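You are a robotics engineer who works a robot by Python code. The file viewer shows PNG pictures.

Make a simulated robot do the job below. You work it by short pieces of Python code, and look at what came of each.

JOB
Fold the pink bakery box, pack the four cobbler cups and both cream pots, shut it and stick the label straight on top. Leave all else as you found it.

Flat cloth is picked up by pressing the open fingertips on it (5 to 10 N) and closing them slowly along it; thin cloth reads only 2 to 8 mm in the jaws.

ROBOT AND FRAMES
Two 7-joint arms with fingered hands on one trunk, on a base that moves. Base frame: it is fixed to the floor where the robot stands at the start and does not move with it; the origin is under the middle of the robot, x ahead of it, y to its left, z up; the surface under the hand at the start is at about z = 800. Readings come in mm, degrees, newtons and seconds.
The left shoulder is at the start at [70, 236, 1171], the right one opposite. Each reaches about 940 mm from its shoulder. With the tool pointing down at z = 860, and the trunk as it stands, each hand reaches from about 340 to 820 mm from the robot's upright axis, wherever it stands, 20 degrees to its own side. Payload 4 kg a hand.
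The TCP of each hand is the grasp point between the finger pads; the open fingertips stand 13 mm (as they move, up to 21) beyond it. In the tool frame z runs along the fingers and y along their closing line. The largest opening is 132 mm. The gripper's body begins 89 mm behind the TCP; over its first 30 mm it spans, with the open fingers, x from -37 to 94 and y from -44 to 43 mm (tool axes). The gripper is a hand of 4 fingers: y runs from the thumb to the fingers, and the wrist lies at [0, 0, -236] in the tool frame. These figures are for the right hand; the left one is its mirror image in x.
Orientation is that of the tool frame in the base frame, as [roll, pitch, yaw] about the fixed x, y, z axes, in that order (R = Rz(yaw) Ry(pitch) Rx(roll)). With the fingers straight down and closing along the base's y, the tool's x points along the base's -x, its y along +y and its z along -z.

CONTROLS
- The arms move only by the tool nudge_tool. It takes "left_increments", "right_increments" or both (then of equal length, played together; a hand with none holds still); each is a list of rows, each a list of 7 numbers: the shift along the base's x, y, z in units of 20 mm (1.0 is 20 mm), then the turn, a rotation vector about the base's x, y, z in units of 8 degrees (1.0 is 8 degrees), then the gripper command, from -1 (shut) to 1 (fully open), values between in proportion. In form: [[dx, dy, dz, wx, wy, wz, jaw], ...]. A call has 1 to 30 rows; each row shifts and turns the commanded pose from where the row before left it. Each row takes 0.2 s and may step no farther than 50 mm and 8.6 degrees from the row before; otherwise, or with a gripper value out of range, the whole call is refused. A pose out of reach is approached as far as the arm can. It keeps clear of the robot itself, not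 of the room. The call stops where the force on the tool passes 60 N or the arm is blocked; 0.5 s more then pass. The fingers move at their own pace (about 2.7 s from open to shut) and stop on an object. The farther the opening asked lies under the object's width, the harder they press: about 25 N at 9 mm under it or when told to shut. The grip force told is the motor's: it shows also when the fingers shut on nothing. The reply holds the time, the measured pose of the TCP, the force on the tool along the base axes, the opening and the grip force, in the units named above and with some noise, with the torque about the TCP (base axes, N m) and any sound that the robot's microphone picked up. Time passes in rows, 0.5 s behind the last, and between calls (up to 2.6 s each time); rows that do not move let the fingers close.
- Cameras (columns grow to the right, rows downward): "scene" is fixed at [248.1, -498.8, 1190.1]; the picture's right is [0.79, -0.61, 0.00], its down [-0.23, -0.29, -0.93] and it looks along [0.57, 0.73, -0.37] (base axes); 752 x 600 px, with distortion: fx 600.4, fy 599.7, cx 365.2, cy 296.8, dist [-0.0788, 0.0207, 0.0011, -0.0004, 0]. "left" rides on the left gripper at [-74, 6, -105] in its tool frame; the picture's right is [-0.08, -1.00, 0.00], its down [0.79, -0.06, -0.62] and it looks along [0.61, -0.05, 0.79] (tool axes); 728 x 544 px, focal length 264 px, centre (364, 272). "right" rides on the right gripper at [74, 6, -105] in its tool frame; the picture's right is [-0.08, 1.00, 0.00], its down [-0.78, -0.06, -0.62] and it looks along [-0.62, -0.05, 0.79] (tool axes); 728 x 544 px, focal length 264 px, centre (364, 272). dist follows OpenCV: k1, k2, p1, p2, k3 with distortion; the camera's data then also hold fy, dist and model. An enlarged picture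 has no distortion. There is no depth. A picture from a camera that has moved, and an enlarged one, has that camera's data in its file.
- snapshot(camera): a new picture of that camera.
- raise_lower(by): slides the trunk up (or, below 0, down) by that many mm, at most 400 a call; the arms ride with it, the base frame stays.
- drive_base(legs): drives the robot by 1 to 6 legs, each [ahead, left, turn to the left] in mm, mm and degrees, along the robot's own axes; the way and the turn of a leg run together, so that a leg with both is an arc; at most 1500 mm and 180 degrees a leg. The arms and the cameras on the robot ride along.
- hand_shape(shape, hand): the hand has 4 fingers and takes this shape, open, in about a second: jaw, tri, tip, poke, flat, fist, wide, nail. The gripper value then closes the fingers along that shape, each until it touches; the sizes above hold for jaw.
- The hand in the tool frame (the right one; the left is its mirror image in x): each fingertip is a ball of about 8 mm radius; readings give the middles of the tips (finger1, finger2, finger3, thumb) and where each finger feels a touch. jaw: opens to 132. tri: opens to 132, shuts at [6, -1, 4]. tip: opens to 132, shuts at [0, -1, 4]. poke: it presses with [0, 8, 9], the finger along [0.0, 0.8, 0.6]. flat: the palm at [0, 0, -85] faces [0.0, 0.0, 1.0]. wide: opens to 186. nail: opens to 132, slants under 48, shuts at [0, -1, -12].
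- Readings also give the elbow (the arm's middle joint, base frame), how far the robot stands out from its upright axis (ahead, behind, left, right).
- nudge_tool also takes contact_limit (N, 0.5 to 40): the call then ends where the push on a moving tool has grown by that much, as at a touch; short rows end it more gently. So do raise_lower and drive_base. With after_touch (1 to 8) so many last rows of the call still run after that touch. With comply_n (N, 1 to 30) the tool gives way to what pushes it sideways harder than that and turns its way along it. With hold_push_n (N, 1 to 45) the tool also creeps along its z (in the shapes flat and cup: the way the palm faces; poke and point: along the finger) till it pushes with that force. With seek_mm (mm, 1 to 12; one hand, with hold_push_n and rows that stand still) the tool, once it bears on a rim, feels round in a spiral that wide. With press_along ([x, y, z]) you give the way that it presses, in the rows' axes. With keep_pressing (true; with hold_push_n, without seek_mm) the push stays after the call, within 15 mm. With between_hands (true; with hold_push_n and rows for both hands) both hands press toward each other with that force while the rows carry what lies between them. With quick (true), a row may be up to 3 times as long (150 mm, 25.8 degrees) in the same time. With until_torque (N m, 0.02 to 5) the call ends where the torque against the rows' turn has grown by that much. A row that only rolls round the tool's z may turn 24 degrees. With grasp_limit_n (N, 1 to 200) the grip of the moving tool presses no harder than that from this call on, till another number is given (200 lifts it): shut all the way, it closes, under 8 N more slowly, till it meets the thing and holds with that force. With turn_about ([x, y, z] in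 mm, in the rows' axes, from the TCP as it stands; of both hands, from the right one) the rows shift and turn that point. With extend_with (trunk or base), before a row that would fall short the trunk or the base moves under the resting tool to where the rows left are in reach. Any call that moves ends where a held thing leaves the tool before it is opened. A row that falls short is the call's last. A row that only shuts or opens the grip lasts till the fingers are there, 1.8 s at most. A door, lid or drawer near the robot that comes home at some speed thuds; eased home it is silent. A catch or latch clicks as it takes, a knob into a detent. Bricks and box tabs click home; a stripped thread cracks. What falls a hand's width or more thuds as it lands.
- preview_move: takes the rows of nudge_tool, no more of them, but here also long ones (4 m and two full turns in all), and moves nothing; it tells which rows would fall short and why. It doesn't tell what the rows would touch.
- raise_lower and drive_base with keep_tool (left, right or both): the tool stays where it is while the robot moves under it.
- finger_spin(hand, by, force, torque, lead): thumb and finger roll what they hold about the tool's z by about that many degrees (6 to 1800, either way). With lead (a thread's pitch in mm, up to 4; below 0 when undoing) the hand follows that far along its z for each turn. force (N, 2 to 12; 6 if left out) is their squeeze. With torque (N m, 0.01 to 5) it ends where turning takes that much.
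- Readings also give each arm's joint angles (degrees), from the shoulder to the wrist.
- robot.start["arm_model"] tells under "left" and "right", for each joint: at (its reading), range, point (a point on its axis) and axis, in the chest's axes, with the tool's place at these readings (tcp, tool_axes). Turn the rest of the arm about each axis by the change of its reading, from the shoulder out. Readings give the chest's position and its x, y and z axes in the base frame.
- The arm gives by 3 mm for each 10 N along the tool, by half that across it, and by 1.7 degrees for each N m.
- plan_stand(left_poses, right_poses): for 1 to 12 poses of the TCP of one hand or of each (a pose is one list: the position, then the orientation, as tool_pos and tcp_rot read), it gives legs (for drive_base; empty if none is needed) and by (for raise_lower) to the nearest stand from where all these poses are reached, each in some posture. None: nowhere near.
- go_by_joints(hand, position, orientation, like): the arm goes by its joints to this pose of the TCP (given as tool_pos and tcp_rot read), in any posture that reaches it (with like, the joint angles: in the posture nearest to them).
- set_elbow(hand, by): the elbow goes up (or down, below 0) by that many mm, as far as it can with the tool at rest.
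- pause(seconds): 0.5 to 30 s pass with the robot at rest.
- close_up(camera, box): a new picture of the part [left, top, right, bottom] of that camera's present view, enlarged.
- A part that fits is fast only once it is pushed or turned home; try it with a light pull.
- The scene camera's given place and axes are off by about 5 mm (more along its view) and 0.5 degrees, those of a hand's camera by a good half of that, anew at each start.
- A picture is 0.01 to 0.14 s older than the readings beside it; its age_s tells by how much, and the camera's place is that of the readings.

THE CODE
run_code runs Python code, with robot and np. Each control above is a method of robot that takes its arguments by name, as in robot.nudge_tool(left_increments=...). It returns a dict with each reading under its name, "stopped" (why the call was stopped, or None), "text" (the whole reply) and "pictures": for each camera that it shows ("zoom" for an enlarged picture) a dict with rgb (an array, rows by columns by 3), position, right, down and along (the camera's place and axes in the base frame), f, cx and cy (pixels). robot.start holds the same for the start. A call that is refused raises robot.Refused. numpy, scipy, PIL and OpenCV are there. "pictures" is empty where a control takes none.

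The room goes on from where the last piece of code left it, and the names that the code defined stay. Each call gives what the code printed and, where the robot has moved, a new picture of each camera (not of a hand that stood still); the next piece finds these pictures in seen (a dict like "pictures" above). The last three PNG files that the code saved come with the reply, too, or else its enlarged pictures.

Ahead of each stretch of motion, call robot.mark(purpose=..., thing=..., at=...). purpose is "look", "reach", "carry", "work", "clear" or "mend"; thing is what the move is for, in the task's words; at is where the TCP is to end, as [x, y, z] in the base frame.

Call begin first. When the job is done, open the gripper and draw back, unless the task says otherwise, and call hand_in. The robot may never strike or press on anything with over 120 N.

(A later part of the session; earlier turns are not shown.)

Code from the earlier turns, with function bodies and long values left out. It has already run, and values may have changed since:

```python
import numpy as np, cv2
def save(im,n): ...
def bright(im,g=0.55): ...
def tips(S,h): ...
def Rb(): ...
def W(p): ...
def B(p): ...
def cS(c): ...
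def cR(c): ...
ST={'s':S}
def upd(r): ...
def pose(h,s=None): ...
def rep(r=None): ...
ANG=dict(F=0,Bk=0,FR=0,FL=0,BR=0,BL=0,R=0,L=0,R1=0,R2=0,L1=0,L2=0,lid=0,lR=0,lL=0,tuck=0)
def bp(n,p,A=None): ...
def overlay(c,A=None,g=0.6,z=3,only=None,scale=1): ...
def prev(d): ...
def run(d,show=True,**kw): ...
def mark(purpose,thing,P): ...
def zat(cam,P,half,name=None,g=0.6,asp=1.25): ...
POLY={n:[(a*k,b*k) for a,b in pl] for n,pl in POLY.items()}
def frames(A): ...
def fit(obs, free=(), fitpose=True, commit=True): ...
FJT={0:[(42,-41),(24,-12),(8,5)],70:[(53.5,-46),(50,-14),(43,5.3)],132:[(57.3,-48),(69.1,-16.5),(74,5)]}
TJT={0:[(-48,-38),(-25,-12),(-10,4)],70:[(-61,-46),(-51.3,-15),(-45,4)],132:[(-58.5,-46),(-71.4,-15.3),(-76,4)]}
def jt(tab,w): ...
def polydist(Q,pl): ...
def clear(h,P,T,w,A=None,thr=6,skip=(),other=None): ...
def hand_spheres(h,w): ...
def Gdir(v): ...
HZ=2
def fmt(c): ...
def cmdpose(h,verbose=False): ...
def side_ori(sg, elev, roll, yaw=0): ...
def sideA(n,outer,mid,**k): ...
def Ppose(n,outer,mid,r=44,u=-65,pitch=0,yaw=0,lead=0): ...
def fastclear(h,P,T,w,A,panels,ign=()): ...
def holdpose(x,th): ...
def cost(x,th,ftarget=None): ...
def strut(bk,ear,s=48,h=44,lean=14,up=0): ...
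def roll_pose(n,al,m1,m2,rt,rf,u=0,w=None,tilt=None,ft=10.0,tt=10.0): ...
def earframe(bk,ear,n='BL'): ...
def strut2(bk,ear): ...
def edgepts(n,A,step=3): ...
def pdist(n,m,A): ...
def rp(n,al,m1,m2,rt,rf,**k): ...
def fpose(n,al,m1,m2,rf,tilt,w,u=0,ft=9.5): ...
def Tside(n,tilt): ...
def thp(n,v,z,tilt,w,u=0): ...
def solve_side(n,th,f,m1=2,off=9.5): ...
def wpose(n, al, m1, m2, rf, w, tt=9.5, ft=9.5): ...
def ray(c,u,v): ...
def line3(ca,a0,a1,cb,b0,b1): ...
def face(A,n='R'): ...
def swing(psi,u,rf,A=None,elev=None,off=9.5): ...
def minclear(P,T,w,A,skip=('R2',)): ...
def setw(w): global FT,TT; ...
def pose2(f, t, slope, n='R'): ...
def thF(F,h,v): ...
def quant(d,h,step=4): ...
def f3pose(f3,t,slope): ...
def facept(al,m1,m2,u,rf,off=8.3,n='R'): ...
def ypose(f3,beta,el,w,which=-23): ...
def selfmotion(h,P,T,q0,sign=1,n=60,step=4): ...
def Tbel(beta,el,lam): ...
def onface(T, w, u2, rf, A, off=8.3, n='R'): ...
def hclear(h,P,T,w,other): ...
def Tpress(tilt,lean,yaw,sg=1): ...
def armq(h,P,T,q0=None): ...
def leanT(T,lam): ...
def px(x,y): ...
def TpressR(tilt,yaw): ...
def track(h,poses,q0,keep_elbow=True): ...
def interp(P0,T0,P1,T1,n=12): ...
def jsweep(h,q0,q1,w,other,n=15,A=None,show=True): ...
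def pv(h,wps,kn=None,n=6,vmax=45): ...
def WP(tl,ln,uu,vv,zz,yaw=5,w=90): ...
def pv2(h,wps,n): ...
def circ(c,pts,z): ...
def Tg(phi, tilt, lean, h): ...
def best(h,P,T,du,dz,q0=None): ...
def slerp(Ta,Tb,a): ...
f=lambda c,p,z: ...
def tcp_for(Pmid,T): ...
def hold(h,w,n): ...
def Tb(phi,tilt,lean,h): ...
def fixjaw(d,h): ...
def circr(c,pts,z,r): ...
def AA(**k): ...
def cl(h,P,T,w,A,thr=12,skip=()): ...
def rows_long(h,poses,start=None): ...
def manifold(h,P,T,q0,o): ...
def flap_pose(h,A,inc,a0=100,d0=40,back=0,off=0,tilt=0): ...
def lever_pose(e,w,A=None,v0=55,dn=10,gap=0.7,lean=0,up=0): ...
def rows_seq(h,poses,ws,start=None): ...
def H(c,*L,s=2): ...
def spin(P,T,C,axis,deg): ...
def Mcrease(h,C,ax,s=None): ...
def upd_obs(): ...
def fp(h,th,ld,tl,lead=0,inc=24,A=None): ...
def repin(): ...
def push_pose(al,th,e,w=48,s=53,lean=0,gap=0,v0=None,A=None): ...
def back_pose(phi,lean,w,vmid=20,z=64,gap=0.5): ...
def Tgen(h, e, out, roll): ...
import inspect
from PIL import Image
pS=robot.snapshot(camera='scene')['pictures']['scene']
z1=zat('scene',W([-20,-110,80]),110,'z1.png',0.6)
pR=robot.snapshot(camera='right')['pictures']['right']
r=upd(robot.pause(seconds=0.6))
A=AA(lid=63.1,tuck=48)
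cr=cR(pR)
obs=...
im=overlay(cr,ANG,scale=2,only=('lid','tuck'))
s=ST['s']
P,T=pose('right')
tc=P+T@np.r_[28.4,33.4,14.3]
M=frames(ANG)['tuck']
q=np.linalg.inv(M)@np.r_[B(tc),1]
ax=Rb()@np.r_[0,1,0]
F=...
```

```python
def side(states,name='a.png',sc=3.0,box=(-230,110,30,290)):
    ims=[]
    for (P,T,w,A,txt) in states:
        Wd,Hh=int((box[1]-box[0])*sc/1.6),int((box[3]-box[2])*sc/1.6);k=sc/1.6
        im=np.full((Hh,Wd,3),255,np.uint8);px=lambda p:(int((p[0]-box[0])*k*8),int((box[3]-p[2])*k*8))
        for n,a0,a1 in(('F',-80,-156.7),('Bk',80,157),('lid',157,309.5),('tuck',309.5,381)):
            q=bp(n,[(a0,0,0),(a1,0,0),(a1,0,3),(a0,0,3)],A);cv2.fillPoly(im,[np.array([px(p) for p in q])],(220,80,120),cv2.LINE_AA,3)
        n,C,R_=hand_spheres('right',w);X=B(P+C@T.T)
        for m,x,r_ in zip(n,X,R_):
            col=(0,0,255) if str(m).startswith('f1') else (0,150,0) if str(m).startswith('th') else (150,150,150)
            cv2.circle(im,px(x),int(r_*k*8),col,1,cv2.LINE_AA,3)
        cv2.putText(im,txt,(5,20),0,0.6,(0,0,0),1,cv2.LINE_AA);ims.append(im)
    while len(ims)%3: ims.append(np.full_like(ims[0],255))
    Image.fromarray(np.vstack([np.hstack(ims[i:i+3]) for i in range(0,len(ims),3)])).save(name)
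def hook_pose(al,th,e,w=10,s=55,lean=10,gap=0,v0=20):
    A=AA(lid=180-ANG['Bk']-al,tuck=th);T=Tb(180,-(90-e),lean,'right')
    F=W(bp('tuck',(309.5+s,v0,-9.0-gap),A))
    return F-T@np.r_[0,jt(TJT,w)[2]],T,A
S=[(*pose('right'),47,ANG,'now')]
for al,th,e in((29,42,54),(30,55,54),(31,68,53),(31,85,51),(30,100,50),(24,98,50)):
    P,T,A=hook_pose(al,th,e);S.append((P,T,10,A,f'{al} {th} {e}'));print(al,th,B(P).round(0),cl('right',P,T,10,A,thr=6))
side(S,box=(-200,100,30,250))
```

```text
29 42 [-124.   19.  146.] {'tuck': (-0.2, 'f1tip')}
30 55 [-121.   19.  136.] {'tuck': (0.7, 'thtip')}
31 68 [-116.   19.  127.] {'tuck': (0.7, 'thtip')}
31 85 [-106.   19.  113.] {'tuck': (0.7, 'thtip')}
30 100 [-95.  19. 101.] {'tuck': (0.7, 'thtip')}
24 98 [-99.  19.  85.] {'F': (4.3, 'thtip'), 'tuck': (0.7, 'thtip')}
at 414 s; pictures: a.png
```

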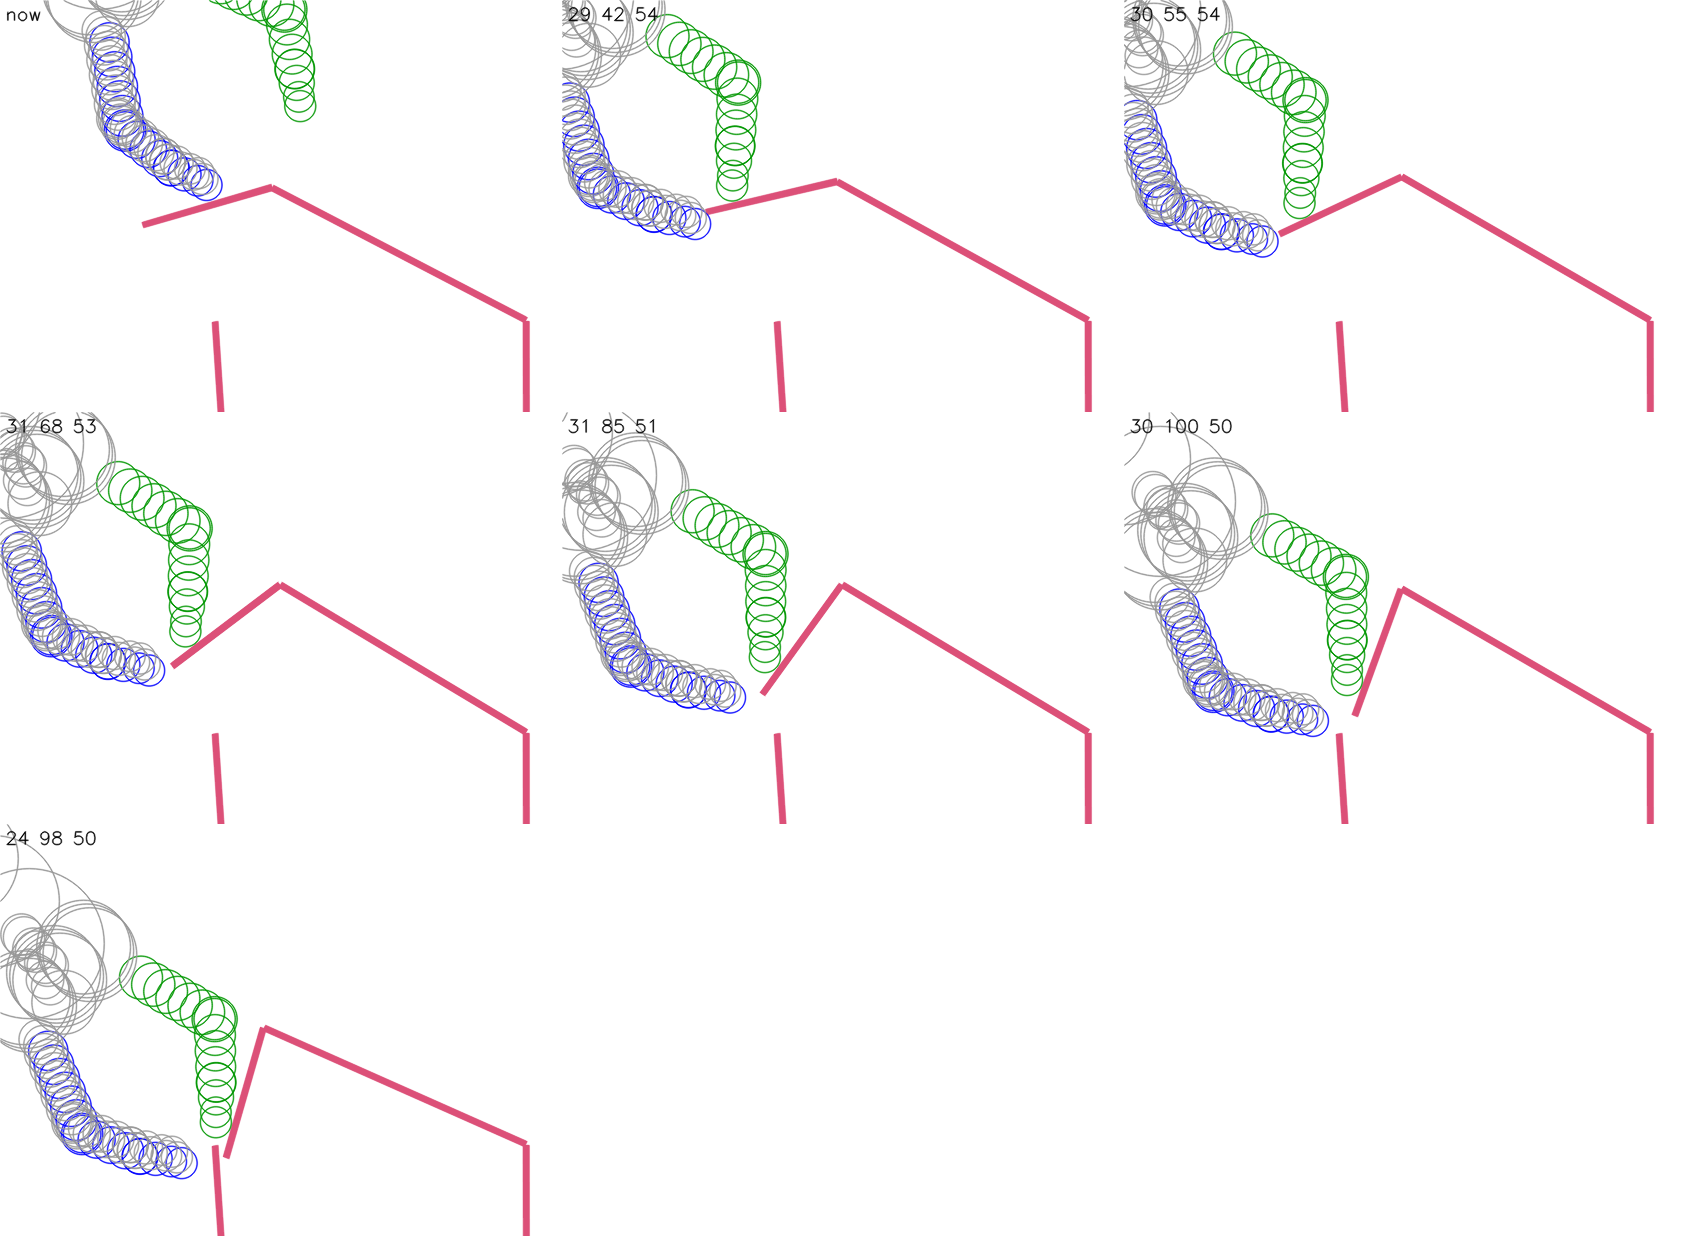

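```python
Tc=Tb(180,-36,10,'right')
def f1pose(u,z,w,vT,T=Tc):
    P=W([u,0,z])-T@np.r_[23,jt(FJT,w)[2]];b=B(P);b[1]=vT;return W(b),T
p,T=cmdpose('right');print(B(p),B(p+T@np.r_[23,jt(FJT,47)[2]]))
L1=[(-103,150,41,34),(-116,150.5,34,30),(-129,150.5,27,26),(-135,146,21,22),(-134,138,15,20)]
PS=[f1pose(*x) for x in L1];ws=[x[2] for x in L1]
P,T,A=hook_pose(29,42,54,s=54);PS.append((P,T));ws.append(10)
seq=[(29.5,50,54),(30,58,54),(30.5,66,53),(31,76,52),(31,86,51),(31,95,50),(30,102,50),(27,101,50),(24,98,50)]
PS2=[hook_pose(*x,s=52)[:2] for x in seq]
R=rows_seq('right',PS+PS2,ws+[10]*len(PS2));print(np.round(R,2));prev({'right_increments':R})
for (P,T),w in zip(PS,ws): print(B(P+T@np.r_[23,jt(FJT,w)[2]]).round(0),B(P+T@np.r_[0,jt(TJT,w)[2]]).round(0))
```

```text
[-67.9  35.8 175.3] [-88.4  14.3 149.5]
[[-0.8  0.3 -0.1  0.  -0.   0.1 -0.4]
 [-0.8  0.2 -0.1  0.   0.   0.  -0.5]
 [-0.8  0.2 -0.1  0.   0.   0.  -0.6]
 [-0.5  0.  -0.3  0.   0.   0.  -0.7]
 [-0.1 -0.1 -0.5  0.   0.   0.  -0.8]
 [ 0.1 -0.1 -0.4  0.   0.   0.  -0.8]
 [ 0.1 -0.1 -0.3  0.   0.   0.  -0.8]
 [ 0.1 -0.1 -0.3  0.   0.   0.  -0.8]
 [ 0.1 -0.1 -0.3 -0.1 -0.1  0.  -0.8]
 [ 0.2 -0.1 -0.3 -0.1 -0.1 -0.  -0.8]
 [ 0.3 -0.1 -0.4 -0.1 -0.1  0.  -0.8]
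 [ 0.3 -0.1 -0.3 -0.1 -0.1  0.  -0.8]
 [ 0.2 -0.1 -0.3  0.   0.   0.  -0.8]
 [-0.1  0.1 -0.4  0.   0.   0.  -0.8]
 [-0.1  0.1 -0.4  0.   0.   0.  -0.8]]
15 rows: every row is in reach
right fingertips at the last pose, as now bent (base frame): [[510.0, 96.0, 860.0], [519.0, 117.0, 863.0], [527.0, 138.0, 866.0], [563.0, 95.0, 906.0]]
[-103.   12.  150.] [-58.  35. 189.]
[-116.    8.  150.] [-77.  31. 185.]
[-129.    4.  150.] [-96.  27. 181.]
[-135.    0.  146.] [-106.   23.  173.]
[-134.   -2.  138.] [-110.   21.  161.]
[-128.   -2.  131.] [-109.   20.  152.]
at 414 s; pictures: scene
```

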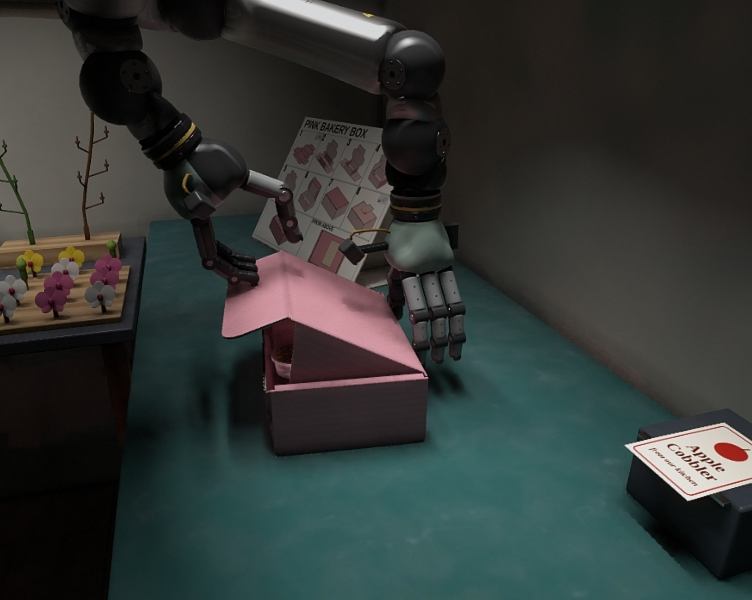

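```python
mark('mend','tuck flap of the lid',PS[-1][0])
r=run({'right_increments':R[:6]})
print(ST['s'].get('right_touch'),B(tips(ST['s'],'right')).round(1))
z1=zat('scene',W([-50,-60,110]),95,None,0.6)
im=overlay(z1,A,scale=2,only=('lid','tuck','F'),z=0);Image.fromarray(im).save('a.png')
```

```text
t 416.5 stopped: None
left B [106.3  16.6  66.4] z [0.04, 0.01, -1.0] y [0.16, -0.99, -0.0] F [-0.3 -0.6 -0.3] w 107.8 g 0.0 q [86, -1, -111, 48, -71, 9, 55]
right B [-122.1   18.5  146.3] z [0.58, 0.17, -0.8] y [-0.81, -0.01, -0.59] F [-0.2 -0.2  0. ] w 11.1 g 0.2 q [109, -15, -121, 124, -73, -34, 52]
None [[-127.8   -3.8  131.6]
 [-129.2   19.4  134.7]
 [-132.6   41.6  137.8]
 [-109.    18.6  152.2]]
at 417 s; pictures: scene, right, a.png
```

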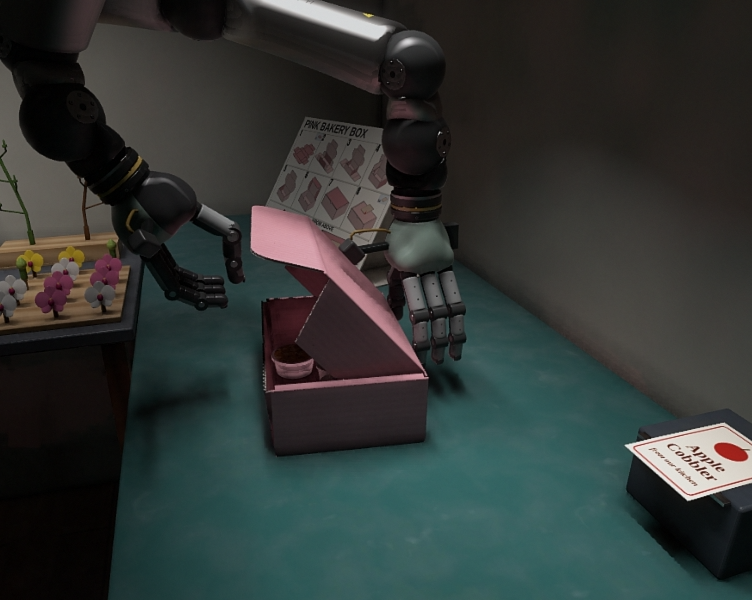

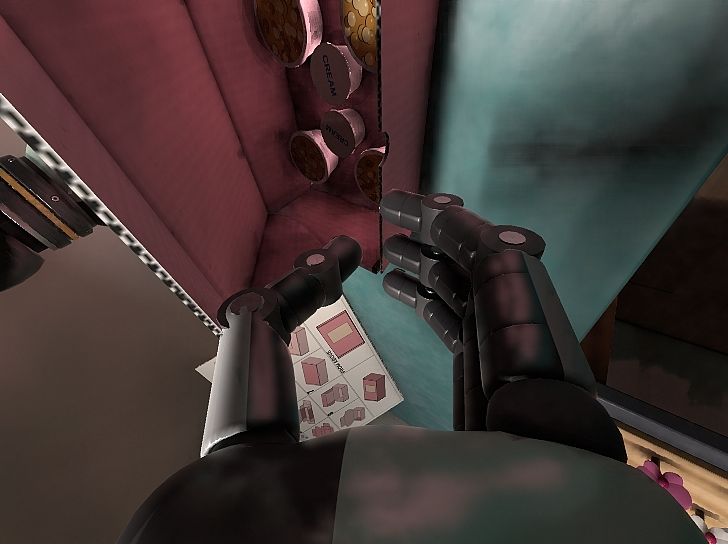

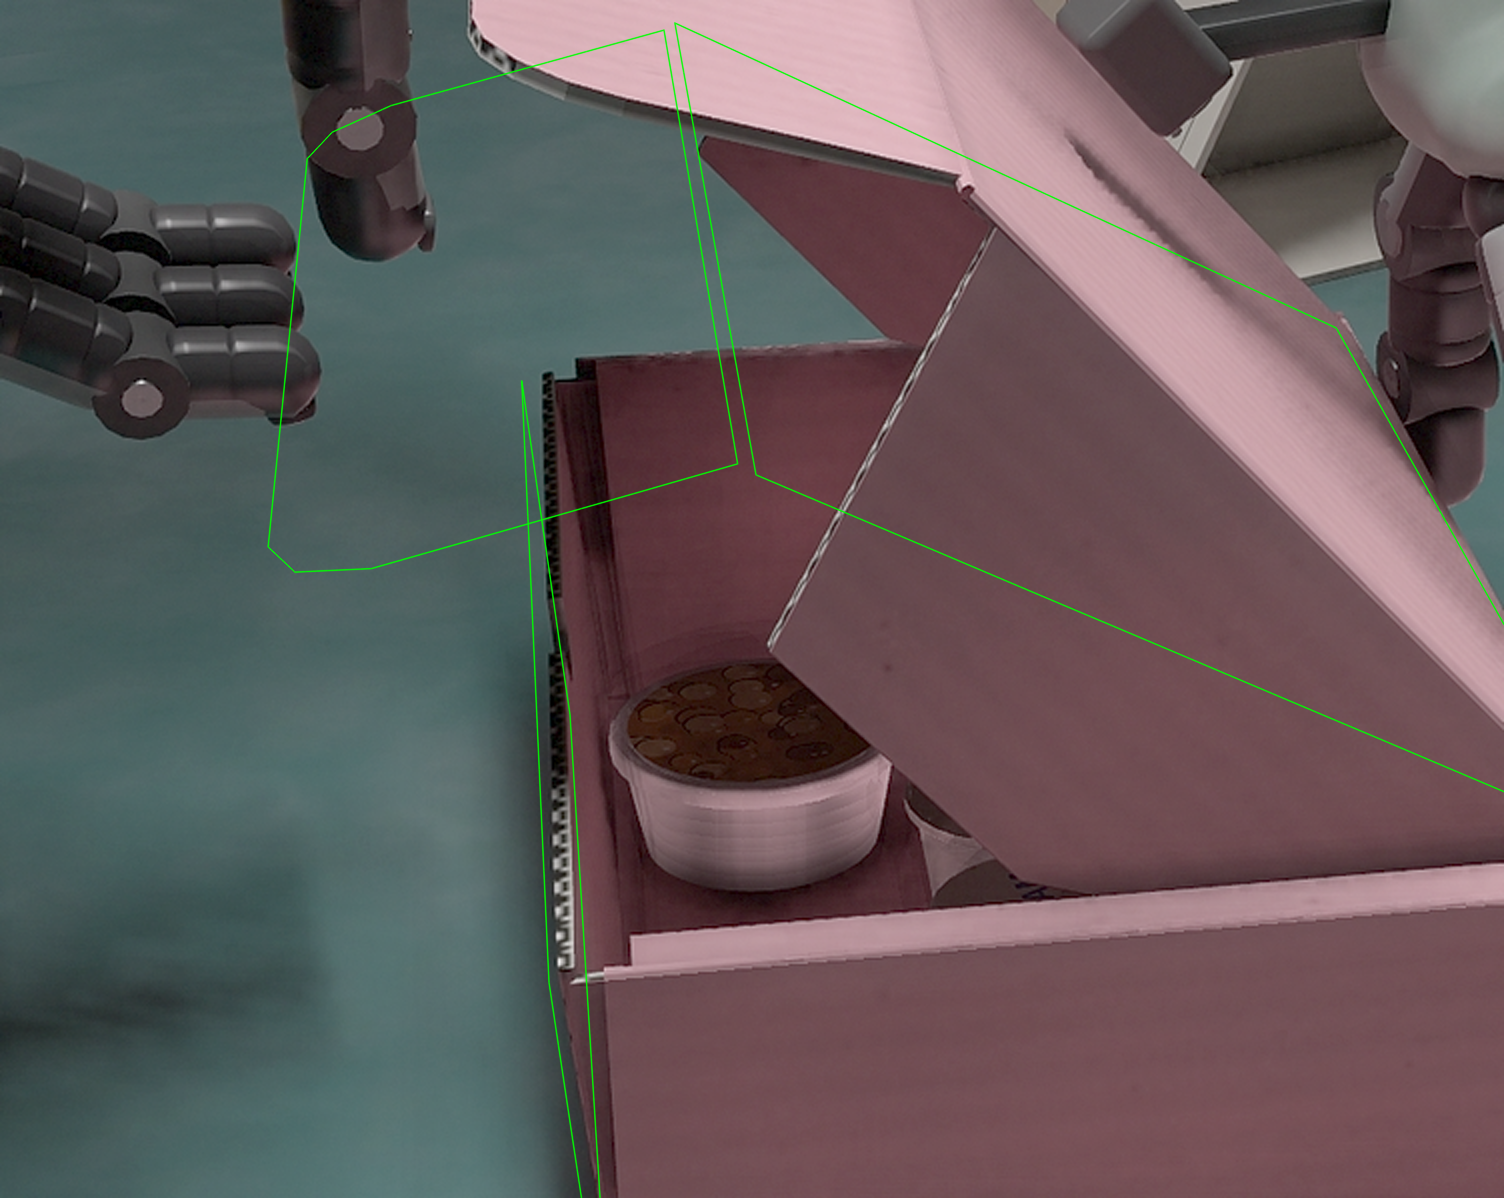

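```python
z2=zat('scene',W([30,-112,90]),60,'z2.png',0.6)
z3=zat('right',W([20,112,90]),75,'z3.png',0.45)
pL_=robot.snapshot(camera='left')['pictures']['left'];save(bright(pL_['rgb'],0.7),'z4.png')
pS=robot.snapshot(camera='scene')['pictures']['scene']
obs=H(z1,('lid',(309.5,-112.4,0),968,193),('tuck',(365,-108,0),570,87),('tuck',(310.4,-108,0),958,178))
fit(obs,('lid','tuck'),fitpose=False,commit=True)
```

```text
centre(table frame) [  4.5 -10.4] yaw -27.1 {'lid': 41.5, 'tuck': 29.8} res [1.4 2.2 1.1]
at 417 s; pictures: z2.png, z3.png, z4.png
```

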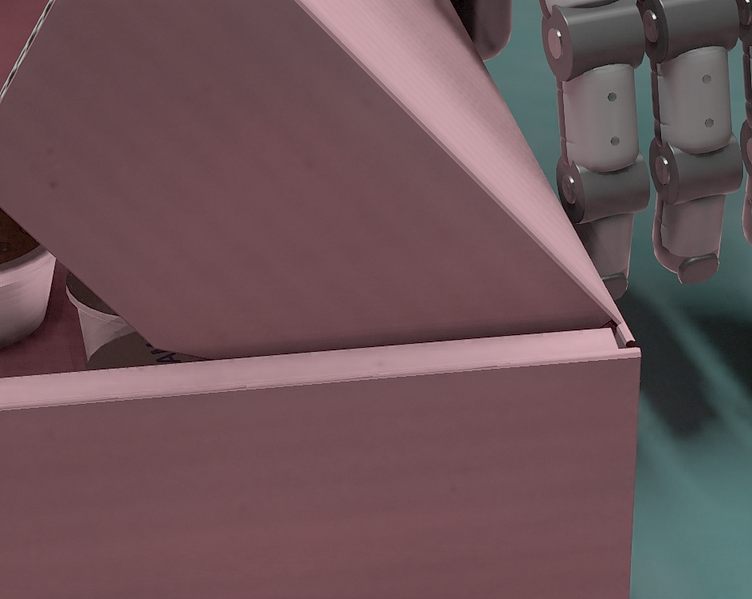

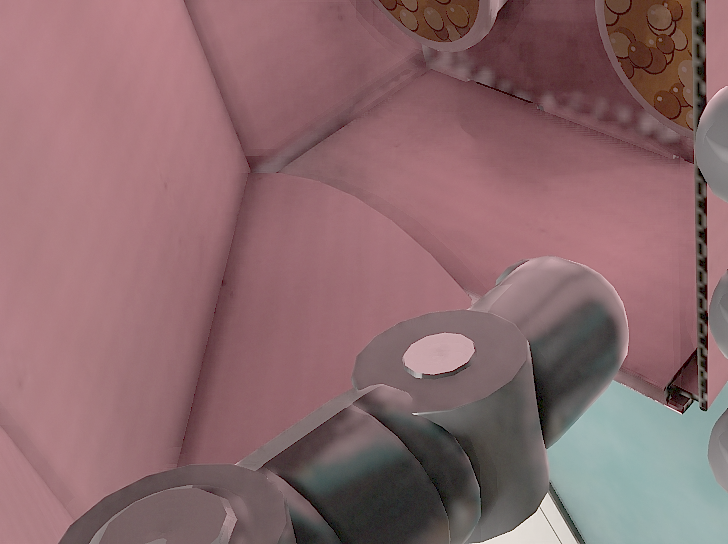

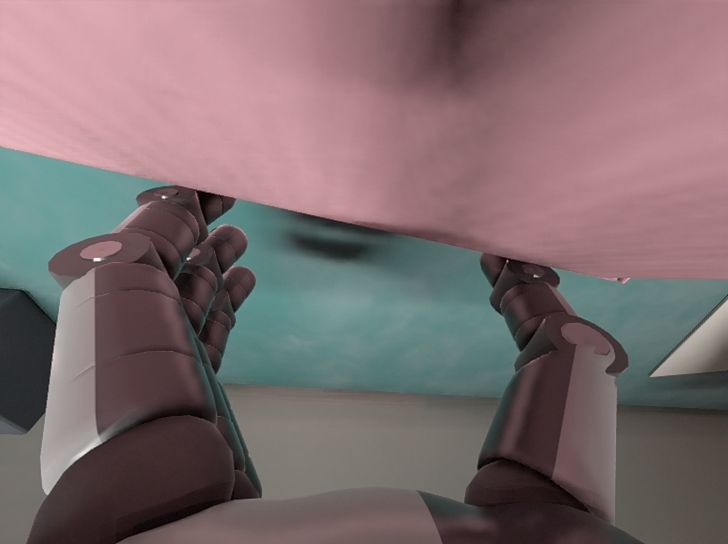

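```python
def thpose(u,z,w,v=20,T=Tc): return W([u,v,z])-T@np.r_[0,jt(TJT,w)[2]],T
A0=dict(ANG);print(bp('tuck',[(309.5,0,0),(381,0,0)]).round(1))
L1=[(-115,170,17),(-116,198,17),(-110,226,17),(-92,236,17),(-74,230,17)]
PS=[thpose(*x) for x in L1];ws=[17]*5;AS=[A0]*5
seq=[(48.4,30,54,17),(45,35,54,17),(41,38,54,17),(37,41,54,17),(34,45,54,17),(32.5,51,54,13.5),(32,58,54,13.5),(32,65,53,10),(32,73,52,10)]
for al,th,e,w in seq:
    P,T,A=hook_pose(al,th,e,w=w,s=50,gap=-0.7);PS.append((P,T));ws.append(w);AS.append(A)
for (P,T),w,A in zip(PS,ws,AS):
    n,C,R_=hand_spheres('right',w);X=B(P+C@T.T);M=frames(A)['tuck'];dd=polydist((X-M[:3,3])@M[:3,:3],POLY['tuck'])-R_
    o={}
    for m,x in zip(n,dd):
        if x<8:o[str(m)]=round(min(o.get(str(m),99),float(x)),1)
    print(B(P+T@np.r_[0,jt(TJT,w)[2]]).round(0),w,o,{k:v for k,v in clear('right',P,T,w,A,thr=10,skip=('tuck',),other=('left',*pose('left'),108)).items()})
R=rows_seq('right',PS,ws);prev({'right_increments':R});print(np.round(np.linalg.norm(np.array(R)[:,:3],axis=1)*20))
side([(*PS[i],ws[i],AS[i],str(i)) for i in (1,3,4,5,7,9,10,12,13)],box=(-200,100,60,300))
```

```text
[[-20.5   0.  195.1]
 [-88.3   0.  218. ]]
[-115.   20.  170.] 17 {} {}
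[-116.   20.  198.] 17 {} {}
[-110.   20.  226.] 17 {} {}
[-92.  20. 236.] 17 {} {}
[-74.  20. 230.] 17 {'f1tip': 5.8, 'f2tip': 5.8, 'f3tip': 6.9, 'thtip': 7.6} {}
[-66.  20. 219.] 17 {'f3tip': 7.2, 'thdist': 5.1, 'thtip': 0.0} {}
[-75.  20. 206.] 17 {'f2dist': 7.8, 'f2tip': 6.5, 'f3dist': 7.2, 'f3tip': 4.5, 'thdist': 5.3, 'thtip': -0.0} {}
[-85.  20. 192.] 17 {'f1dist': 7.4, 'f1tip': 6.6, 'f2dist': 6.5, 'f2tip': 4.3, 'f3dist': 6.6, 'f3tip': 3.0, 'thdist': 5.3, 'thtip': 0.0} {}
[-92.  20. 178.] 17 {'f1dist': 6.3, 'f1tip': 4.5, 'f2dist': 6.1, 'f2tip': 2.9, 'f3dist': 7.0, 'f3tip': 2.5, 'thdist': 5.3, 'thtip': 0.0} {}
[-98.  20. 165.] 17 {'f1dist': 6.0, 'f1tip': 3.1, 'f2dist': 6.7, 'f2tip': 2.4, 'f3tip': 3.2, 'thdist': 5.2, 'thtip': -0.0} {}
[-99.  20. 155.] 13.5 {'f1dist': 3.5, 'f1tip': -0.7, 'f2dist': 4.7, 'f2tip': -0.1, 'f3dist': 6.7, 'f3tip': 1.3, 'thdist': 5.0, 'thtip': -0.0} {}
[-99.  20. 147.] 13.5 {'f1dist': 4.8, 'f1tip': 0.3, 'f2dist': 6.4, 'f2tip': 1.2, 'f3tip': 3.3, 'thdist': 4.7, 'thtip': 0.0} {}
[-97.  20. 141.] 10 {'f1dist': 3.2, 'f1tip': -2.1, 'f2dist': 5.7, 'f2tip': -0.0, 'f3tip': 3.1, 'thdist': 4.4, 'thtip': -0.0} {}
[-94.  20. 135.] 10 {'f1dist': 5.5, 'f1tip': -0.1, 'f2tip': 2.6, 'f3tip': 5.9, 'thdist': 4.0, 'thtip': 0.0} {}
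14 rows: every row is in reach
right fingertips at the last pose, as now bent (base frame): [[514.0, 93.0, 914.0], [523.0, 115.0, 917.0], [531.0, 136.0, 920.0], [540.0, 105.0, 935.0]]
[18. 28. 29. 21. 19. 14. 16. 17. 16. 14.  9.  8.  6.  7.]
at 417 s; pictures: scene, a.png
```

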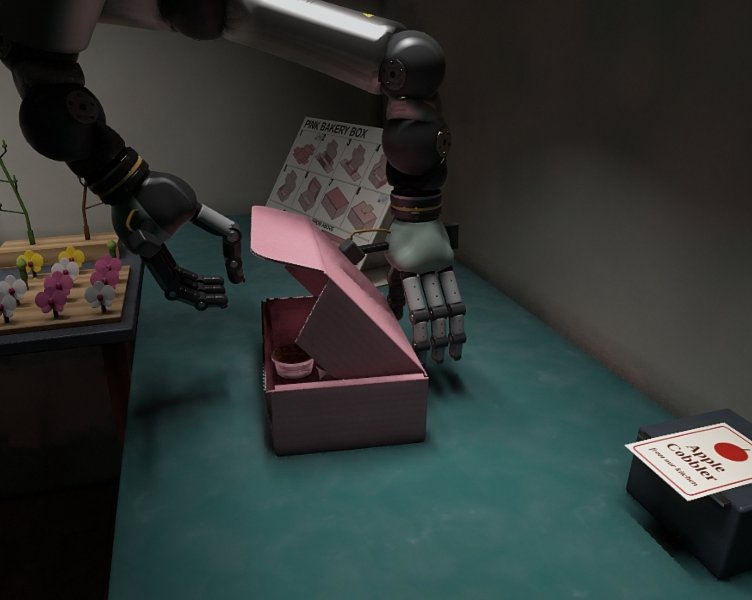

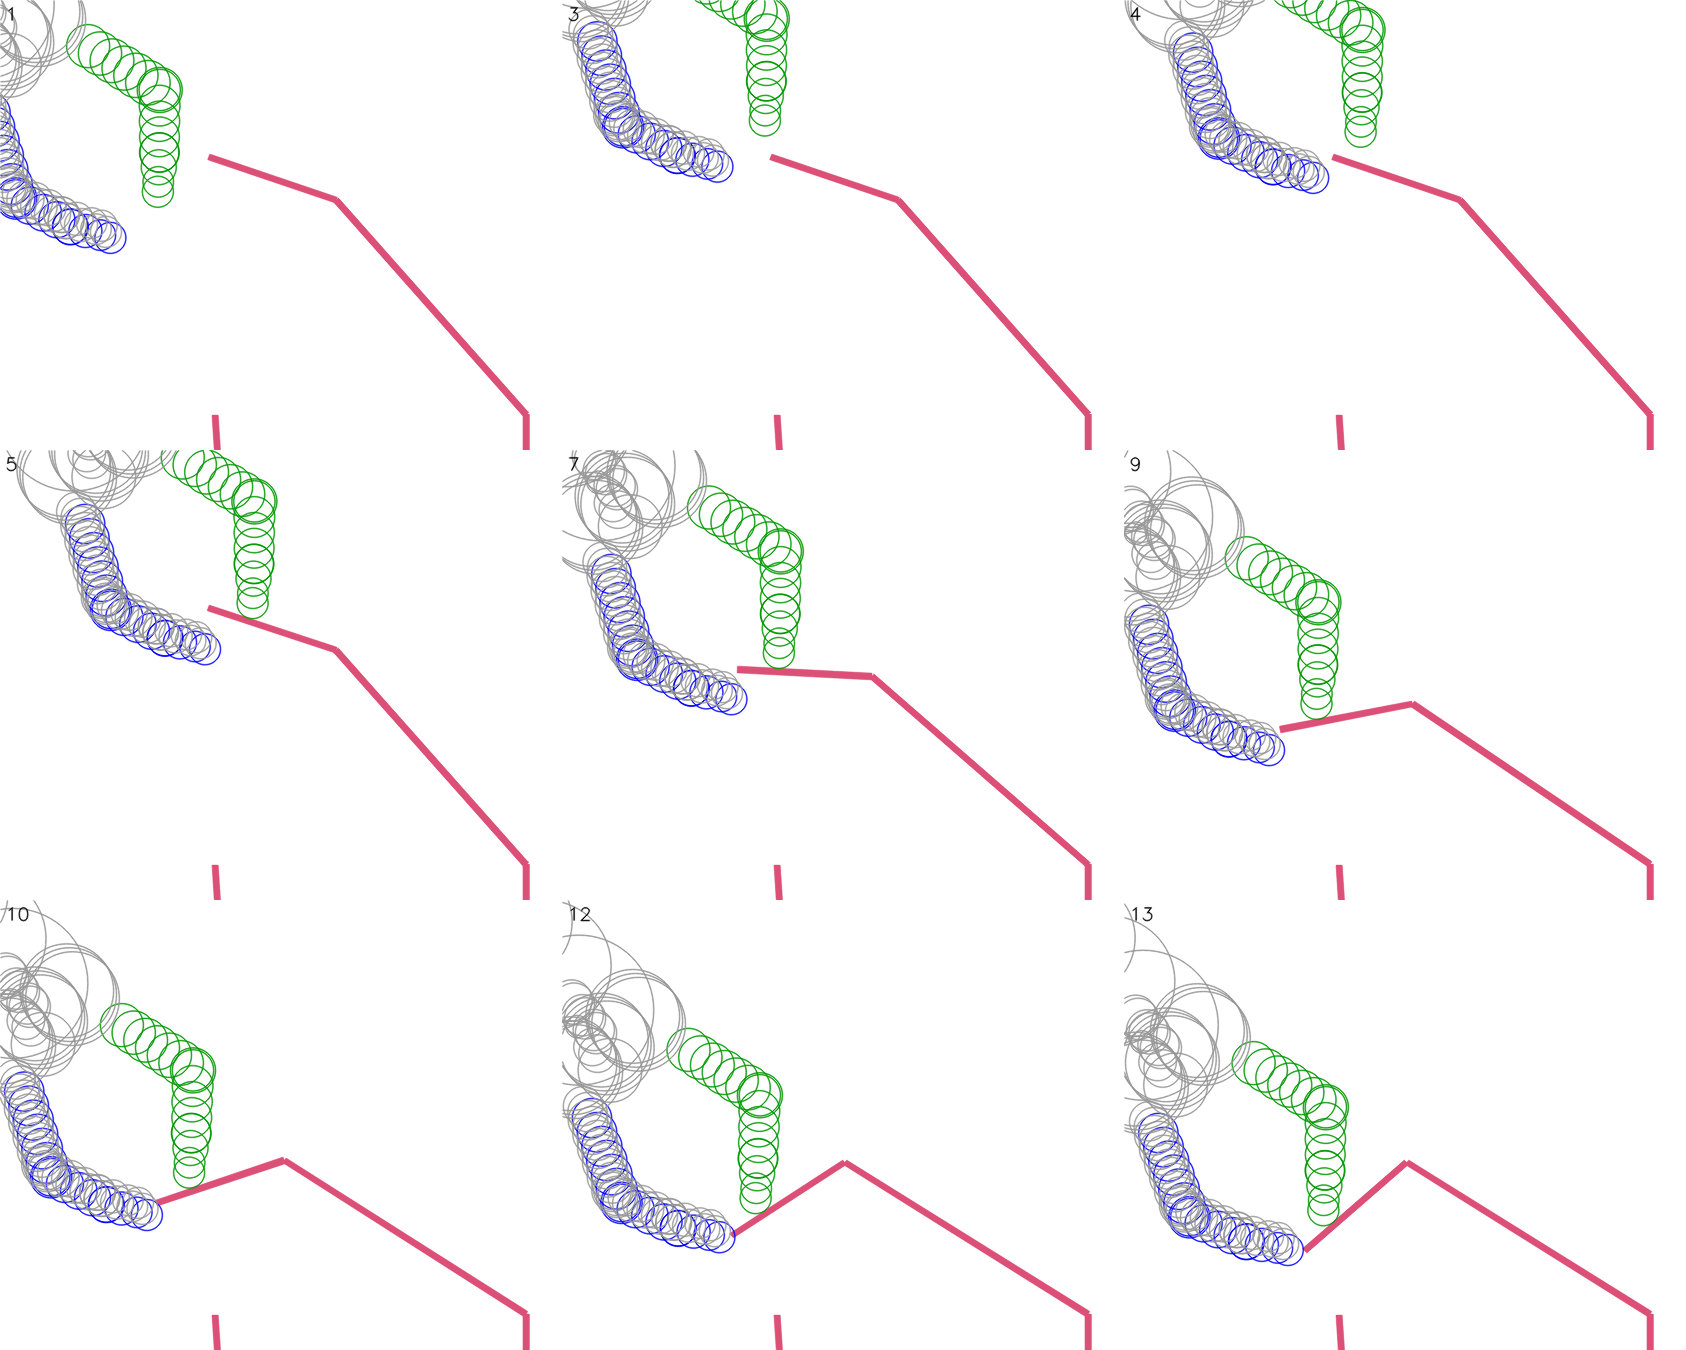

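```python
L1=[(-115,170,22),(-116,198,22),(-110,224,22),(-92,234,22),(-75,228,22)]
PS=[thpose(*x) for x in L1];ws=[22]*5
seq=[(48,31,54,22),(45,37,54,22),(41,40,54,17),(37,43,54,17),(34,46,54,17),(32.5,52,54,13.5),(32,58,54,13.5),(32,65,53,13.5),(32,73,52,10)]
for al,th,e,w in seq:
    P,T,A=hook_pose(al,th,e,w=w,s=50,gap=-0.7);PS.append((P,T));ws.append(w)
R=rows_seq('right',PS,ws);d={'right_increments':R};prev(d)
mark('work','tuck flap of the lid',PS[-1][0])
r=run(d)
print(ST['s'].get('right_touch'),B(tips(ST['s'],'right')).round(1))
z1=zat('scene',W([-40,-60,110]),100,None,0.6)
im=overlay(z1,A,scale=2,only=('lid','tuck','F'),z=0);Image.fromarray(im).save('a.png')
```

```text
14 rows: every row is in reach
right fingertips at the last pose, as now bent (base frame): [[514.0, 93.0, 914.0], [523.0, 115.0, 917.0], [531.0, 136.0, 920.0], [540.0, 105.0, 935.0]]
t 419.8 stopped: None
left B [107.9  16.2  67.6] z [0.04, 0.01, -1.0] y [0.16, -0.99, -0.0] F [6.1 1.7 0.4] w 107.8 g 0.1 q [87, -1, -110, 48, -71, 9, 55]
right B [-111.9   20.   130.1] z [0.61, 0.18, -0.78] y [-0.79, -0.0, -0.62] F [-8.9 -0.5  3.9] w 17.9 g 13.0 q [109, -17, -125, 122, -70, -36, 53]
    left_touch: [[-30.0, 64.9, -13.7], -, -, [-8.2, -66.4, -13.1]]
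    right_touch: [[23.4, 14.7, 5.3], [-0.1, 13.7, 6.4], [-21.2, 13.5, 10.6], [6.1, -15.8, 12.2]]
[[23.4, 14.7, 5.3], [-0.1, 13.7, 6.4], [-21.2, 13.5, 10.6], [6.1, -15.8, 12.2]] [[-121.    -1.8  109. ]
 [-123.1   21.2  114.6]
 [-124.2   43.4  119.4]
 [-101.4   20.   138.1]]
at 420 s; pictures: scene, right, a.png
```

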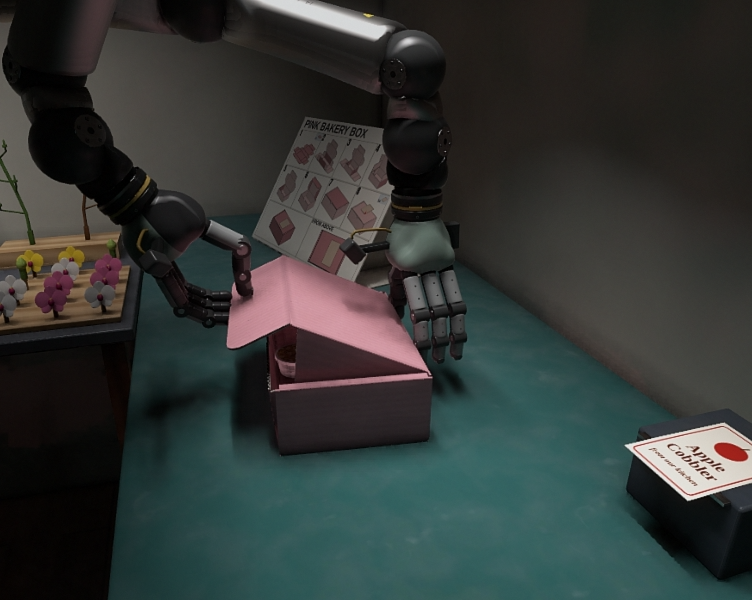

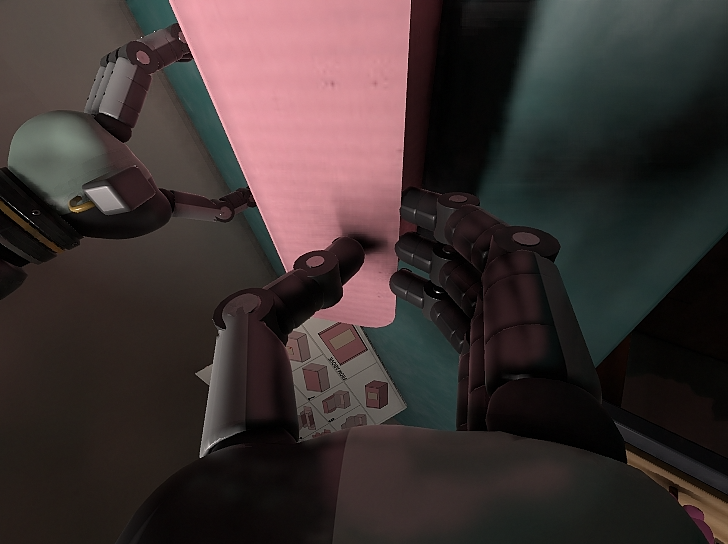

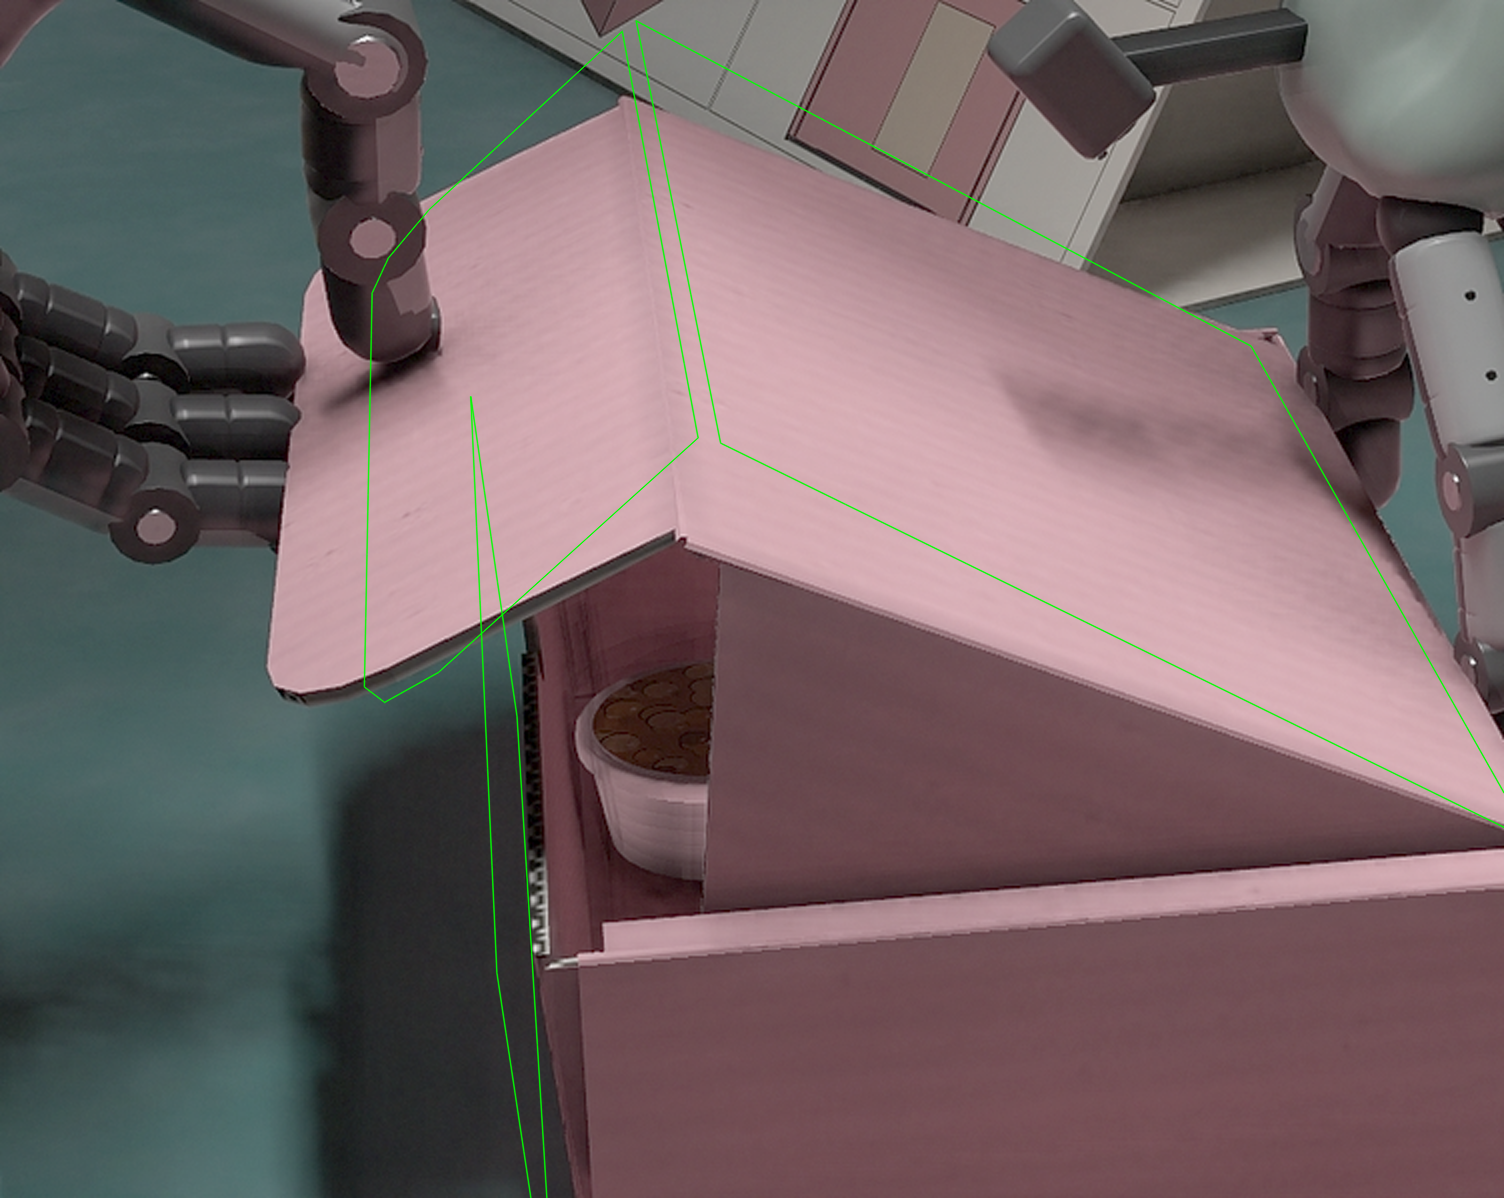

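```python
print(r['text'])
pS=robot.snapshot(camera='scene')['pictures']['scene']
z2=zat('scene',W([0,-112,70]),105,None,0.6);Image.fromarray(overlay(z2,AA(lid=66,tuck=49),scale=2,only=('lid','tuck','R'),z=0)).save('a.png')
z3=zat('right',W([-112,20,122]),40,'z3.png',0.45)
```

```text
clock: 419.8
left_tool_pos: [719.5, 9.3, 867.6]
left_tcp_rot: [-179.9, -2.2, -18.2]
left_wrist_force: [6.2, -1.3, 0.4]
left_torque: [0.01, 0.02, -0.16]
left_gripper_width: 107.8
left_gripper_force: 0.1
left_shape: jaw
left_fingertips: [[-22.9, 63.2, 6.3], [0.0, 61.9, 4.6], [23.4, 63.4, 4.7], [-0.2, -63.9, 4.1]]
left_touch: [[-30.0, 64.9, -13.7], -, -, [-8.2, -66.4, -13.1]]
left_joint angles: [86.6, -0.6, -110.4, 47.9, -71.1, 9.0, 54.9]
left_elbow: [571.5, 252.7, 1261.9]
right_tool_pos: [525.7, 112.9, 930.1]
right_tcp_rot: [-141.6, 7.9, -110.8]
right_wrist_force: [-8.2, 3.6, 3.9]
right_torque: [-0.06, -0.22, 0.06]
right_gripper_width: 17.9
right_gripper_force: 13.0
right_shape: jaw
right_fingertips: [[23.3, 20.2, 7.0], [-0.3, 18.4, 5.5], [-22.9, 16.3, 4.9], [0.0, -13.2, 0.1]]
right_touch: [[23.4, 14.7, 5.3], [-0.1, 13.7, 6.4], [-21.2, 13.5, 10.6], [6.1, -15.8, 12.2]]
right_joint angles: [109.0, -17.2, -124.6, 122.5, -70.5, -36.3, 52.6]
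right_elbow: [423.1, -26.7, 1382.2]
right joints allow a turn about the tool's z of: [120.0, -50.0]
trunk travel left (down, up): [-770.0, 170.0]
robot x, y, heading: [110.3, 219.8, -21.9]
stands out: [694.0, 288.0, 301.0, 307.0]
chest position: [113.0, 218.2, 1291.5]
chest axes: [[0.9268, -0.3755, -0.0032], [0.3755, 0.9268, -0.0003], [0.003, -0.0009, 1.0]]
at 420 s; pictures: a.png, z3.png
```

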